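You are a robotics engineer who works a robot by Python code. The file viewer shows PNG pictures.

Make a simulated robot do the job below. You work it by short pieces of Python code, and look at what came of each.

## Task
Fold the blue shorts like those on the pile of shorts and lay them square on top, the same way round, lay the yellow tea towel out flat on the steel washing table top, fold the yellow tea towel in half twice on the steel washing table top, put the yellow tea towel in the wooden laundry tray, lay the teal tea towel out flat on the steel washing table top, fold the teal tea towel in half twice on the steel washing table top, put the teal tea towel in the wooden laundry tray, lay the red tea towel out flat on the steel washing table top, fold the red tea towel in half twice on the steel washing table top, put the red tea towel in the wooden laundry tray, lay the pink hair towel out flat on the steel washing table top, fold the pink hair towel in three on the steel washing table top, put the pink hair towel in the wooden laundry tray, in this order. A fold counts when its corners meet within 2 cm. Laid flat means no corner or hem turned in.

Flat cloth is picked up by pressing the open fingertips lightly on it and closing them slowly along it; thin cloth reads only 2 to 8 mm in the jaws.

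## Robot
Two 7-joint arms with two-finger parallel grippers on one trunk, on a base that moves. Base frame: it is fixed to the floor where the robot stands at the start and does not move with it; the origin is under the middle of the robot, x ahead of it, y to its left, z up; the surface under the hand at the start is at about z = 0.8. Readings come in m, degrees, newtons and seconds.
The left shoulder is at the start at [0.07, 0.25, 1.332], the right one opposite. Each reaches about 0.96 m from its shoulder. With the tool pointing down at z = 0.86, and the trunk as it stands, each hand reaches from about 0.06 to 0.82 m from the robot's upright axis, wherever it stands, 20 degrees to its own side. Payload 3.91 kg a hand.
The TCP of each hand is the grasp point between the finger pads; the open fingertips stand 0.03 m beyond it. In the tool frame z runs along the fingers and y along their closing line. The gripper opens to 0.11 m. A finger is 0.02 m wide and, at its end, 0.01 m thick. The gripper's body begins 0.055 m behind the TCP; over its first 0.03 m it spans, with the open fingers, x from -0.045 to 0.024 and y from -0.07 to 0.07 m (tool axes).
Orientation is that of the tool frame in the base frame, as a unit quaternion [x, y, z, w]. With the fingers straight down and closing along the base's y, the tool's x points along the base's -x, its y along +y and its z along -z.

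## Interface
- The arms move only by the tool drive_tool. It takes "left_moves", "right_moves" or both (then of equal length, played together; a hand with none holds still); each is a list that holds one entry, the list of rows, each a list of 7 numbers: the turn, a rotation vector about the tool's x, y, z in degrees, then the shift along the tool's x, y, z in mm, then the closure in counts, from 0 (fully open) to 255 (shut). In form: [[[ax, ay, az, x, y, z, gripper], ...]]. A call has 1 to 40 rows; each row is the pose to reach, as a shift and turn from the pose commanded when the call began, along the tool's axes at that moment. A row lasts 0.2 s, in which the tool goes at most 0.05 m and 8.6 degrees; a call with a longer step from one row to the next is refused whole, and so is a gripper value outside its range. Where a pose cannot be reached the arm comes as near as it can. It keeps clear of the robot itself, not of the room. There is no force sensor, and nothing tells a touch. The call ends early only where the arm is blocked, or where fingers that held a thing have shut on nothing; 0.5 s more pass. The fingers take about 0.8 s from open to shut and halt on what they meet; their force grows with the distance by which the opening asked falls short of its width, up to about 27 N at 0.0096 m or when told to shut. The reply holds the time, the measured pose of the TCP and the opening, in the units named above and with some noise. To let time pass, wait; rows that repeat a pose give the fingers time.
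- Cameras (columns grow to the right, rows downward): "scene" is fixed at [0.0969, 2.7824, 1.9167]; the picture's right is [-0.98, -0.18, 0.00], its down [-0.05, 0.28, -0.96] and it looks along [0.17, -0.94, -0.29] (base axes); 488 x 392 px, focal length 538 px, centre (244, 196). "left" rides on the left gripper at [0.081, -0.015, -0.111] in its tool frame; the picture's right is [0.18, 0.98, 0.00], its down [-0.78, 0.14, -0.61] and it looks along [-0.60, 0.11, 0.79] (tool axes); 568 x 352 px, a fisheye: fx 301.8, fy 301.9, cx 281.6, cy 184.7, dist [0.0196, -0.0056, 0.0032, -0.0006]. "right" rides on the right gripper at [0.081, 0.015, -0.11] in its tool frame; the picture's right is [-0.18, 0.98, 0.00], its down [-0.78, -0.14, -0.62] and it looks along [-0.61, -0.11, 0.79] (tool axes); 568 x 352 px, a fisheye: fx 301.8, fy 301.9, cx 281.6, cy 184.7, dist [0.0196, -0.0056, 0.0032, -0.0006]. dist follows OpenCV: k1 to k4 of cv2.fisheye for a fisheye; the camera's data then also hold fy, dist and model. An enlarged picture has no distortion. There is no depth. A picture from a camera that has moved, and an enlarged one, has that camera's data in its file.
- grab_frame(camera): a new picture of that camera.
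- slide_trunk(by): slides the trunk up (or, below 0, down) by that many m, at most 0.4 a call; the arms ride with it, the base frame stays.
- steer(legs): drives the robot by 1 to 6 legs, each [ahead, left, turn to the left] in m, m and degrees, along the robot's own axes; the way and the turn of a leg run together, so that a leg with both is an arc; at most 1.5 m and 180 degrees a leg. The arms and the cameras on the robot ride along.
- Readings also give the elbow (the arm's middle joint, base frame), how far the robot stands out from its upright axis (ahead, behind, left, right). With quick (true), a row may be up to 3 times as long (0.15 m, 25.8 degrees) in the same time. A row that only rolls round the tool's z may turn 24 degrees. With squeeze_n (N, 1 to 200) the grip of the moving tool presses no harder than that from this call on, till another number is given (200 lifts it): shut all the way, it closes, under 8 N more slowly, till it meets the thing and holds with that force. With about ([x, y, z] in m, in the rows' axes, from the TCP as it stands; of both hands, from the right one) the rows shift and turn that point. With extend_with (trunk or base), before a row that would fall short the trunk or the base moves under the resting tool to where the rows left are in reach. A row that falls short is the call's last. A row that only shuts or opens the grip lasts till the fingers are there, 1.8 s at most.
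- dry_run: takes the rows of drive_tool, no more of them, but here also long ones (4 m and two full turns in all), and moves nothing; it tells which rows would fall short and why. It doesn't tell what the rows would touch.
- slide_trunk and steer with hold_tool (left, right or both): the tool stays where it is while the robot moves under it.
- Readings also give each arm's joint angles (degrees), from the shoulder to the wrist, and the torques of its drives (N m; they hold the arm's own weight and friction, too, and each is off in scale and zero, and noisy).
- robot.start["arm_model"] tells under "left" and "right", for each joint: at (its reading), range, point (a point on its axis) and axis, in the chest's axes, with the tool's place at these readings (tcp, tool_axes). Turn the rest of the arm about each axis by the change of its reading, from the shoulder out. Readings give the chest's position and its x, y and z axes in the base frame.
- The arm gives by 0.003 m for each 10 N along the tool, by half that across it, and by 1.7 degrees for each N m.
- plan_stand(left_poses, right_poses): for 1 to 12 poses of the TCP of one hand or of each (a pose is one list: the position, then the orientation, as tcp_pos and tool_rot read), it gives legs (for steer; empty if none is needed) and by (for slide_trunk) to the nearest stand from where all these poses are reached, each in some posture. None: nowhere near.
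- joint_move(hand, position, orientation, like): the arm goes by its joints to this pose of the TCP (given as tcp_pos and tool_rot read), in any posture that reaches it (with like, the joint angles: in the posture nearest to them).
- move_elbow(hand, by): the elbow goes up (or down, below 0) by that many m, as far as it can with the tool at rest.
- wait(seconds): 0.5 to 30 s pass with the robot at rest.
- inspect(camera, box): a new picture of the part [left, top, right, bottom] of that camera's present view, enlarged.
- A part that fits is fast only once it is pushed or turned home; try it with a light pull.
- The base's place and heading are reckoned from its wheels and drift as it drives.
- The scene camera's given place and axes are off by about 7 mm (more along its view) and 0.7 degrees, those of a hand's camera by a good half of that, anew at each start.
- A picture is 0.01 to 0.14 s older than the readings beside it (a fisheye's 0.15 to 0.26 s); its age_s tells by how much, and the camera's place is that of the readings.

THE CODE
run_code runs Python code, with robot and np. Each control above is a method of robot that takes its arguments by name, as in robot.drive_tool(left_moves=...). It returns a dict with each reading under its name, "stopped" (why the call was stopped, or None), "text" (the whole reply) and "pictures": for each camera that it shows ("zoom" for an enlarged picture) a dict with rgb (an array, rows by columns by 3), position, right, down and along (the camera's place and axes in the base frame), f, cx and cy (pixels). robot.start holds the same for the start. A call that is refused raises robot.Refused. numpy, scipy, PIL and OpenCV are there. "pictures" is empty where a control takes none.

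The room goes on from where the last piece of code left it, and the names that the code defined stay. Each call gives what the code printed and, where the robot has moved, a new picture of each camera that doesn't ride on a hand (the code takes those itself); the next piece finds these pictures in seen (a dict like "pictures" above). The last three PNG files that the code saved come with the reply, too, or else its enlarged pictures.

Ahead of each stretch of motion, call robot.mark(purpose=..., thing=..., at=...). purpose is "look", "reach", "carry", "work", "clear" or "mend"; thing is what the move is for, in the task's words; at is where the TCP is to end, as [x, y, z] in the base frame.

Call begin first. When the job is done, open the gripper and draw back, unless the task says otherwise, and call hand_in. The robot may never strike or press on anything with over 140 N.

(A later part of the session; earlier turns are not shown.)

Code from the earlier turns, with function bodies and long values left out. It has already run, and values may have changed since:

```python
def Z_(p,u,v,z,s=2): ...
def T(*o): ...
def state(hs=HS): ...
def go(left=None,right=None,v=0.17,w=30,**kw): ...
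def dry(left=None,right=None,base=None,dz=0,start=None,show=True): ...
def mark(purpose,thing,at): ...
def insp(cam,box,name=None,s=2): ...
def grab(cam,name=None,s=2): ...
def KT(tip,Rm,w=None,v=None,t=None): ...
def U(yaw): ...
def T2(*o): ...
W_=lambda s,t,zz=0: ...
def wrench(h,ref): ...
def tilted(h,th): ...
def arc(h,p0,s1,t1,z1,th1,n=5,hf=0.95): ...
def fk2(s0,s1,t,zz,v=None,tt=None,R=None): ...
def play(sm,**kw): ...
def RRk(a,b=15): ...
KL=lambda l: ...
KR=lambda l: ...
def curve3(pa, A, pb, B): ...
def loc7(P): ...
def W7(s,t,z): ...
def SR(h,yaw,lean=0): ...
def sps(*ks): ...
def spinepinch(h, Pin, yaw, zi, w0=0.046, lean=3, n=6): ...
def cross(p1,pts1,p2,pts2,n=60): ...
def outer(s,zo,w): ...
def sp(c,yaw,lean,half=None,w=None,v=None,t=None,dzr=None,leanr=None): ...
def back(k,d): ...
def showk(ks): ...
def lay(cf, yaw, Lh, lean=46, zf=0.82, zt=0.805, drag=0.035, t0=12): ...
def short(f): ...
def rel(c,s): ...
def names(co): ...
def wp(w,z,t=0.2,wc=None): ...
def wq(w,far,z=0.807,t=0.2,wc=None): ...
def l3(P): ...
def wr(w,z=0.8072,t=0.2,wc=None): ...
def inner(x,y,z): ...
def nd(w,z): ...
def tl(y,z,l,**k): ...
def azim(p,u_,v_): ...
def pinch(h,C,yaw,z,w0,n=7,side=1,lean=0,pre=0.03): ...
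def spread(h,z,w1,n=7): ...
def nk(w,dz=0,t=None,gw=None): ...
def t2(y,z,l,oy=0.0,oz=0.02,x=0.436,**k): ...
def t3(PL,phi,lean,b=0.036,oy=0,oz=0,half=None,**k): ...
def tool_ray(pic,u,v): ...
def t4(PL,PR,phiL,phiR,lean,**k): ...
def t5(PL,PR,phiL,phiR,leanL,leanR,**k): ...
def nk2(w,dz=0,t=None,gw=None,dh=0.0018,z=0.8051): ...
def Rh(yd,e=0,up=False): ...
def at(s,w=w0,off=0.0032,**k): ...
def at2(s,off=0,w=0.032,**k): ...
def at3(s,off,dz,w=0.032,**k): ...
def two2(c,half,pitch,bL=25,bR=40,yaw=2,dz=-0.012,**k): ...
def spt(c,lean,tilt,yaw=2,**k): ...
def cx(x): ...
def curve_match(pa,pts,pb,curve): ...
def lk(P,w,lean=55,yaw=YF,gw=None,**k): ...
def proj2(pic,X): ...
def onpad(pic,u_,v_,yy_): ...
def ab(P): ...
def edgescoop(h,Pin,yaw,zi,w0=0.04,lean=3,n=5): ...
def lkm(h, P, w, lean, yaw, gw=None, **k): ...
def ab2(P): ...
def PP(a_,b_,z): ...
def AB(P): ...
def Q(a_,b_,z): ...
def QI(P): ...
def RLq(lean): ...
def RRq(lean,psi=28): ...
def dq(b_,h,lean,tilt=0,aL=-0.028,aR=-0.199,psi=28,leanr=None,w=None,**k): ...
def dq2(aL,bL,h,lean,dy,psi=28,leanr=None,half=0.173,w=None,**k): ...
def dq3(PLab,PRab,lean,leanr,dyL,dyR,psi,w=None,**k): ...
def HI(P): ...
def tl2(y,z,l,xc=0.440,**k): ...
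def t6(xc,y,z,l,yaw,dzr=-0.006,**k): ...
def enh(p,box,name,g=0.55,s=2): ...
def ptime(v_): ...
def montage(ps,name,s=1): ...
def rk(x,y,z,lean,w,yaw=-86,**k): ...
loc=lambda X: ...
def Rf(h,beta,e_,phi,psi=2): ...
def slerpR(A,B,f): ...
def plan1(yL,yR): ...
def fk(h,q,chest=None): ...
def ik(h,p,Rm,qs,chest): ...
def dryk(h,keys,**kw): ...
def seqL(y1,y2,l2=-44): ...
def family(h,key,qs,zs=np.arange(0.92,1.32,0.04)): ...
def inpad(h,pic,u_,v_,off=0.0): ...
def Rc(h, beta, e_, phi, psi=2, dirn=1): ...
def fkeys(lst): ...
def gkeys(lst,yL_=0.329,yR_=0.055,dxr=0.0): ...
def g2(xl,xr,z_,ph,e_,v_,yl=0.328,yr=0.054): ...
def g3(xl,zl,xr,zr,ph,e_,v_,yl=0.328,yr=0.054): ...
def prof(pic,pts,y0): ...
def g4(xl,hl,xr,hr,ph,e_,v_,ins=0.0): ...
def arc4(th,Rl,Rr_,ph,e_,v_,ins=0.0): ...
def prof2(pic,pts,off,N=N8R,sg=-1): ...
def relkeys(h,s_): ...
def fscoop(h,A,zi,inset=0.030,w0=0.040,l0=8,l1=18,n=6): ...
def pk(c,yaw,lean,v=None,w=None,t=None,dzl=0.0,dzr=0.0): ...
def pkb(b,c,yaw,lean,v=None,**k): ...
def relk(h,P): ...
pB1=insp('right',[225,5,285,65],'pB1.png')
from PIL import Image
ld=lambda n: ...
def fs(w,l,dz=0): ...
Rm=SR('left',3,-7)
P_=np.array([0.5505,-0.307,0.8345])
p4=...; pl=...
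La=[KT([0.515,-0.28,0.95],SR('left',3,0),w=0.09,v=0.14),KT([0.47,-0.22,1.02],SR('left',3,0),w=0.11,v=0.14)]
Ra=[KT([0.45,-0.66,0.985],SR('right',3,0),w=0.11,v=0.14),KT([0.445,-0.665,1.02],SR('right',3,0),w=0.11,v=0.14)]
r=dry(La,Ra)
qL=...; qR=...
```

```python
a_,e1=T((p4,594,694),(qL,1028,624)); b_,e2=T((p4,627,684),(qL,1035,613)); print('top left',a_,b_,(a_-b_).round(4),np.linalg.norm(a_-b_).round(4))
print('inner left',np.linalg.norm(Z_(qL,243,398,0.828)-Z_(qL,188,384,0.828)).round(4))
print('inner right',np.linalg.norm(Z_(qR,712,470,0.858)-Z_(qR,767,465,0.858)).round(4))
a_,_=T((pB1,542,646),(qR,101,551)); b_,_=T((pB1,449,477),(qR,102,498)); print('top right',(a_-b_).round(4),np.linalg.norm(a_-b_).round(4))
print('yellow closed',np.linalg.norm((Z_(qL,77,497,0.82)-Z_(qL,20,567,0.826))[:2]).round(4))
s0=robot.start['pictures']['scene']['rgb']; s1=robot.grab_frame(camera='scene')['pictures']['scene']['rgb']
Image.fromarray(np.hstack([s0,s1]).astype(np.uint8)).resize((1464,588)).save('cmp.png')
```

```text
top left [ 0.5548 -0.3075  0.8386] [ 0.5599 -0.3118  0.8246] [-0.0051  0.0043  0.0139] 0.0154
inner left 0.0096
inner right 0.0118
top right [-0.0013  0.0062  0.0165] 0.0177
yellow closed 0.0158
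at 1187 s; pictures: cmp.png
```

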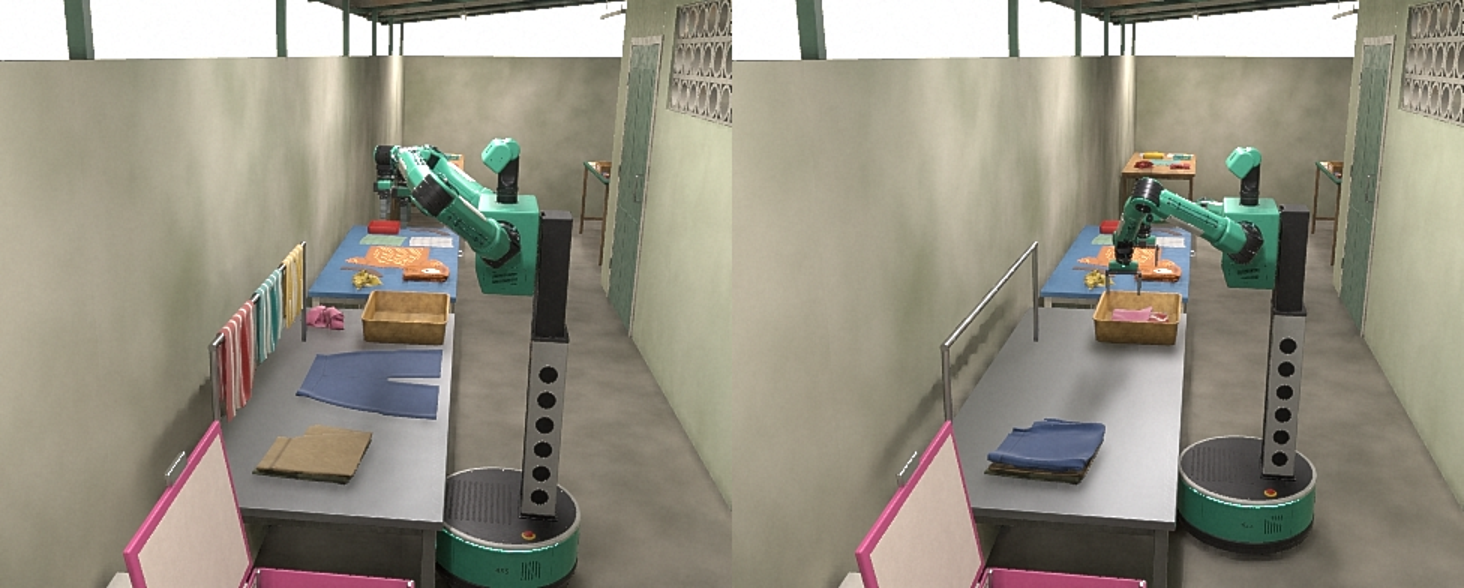

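Request:
hand_in()

```text
Handed in.
```

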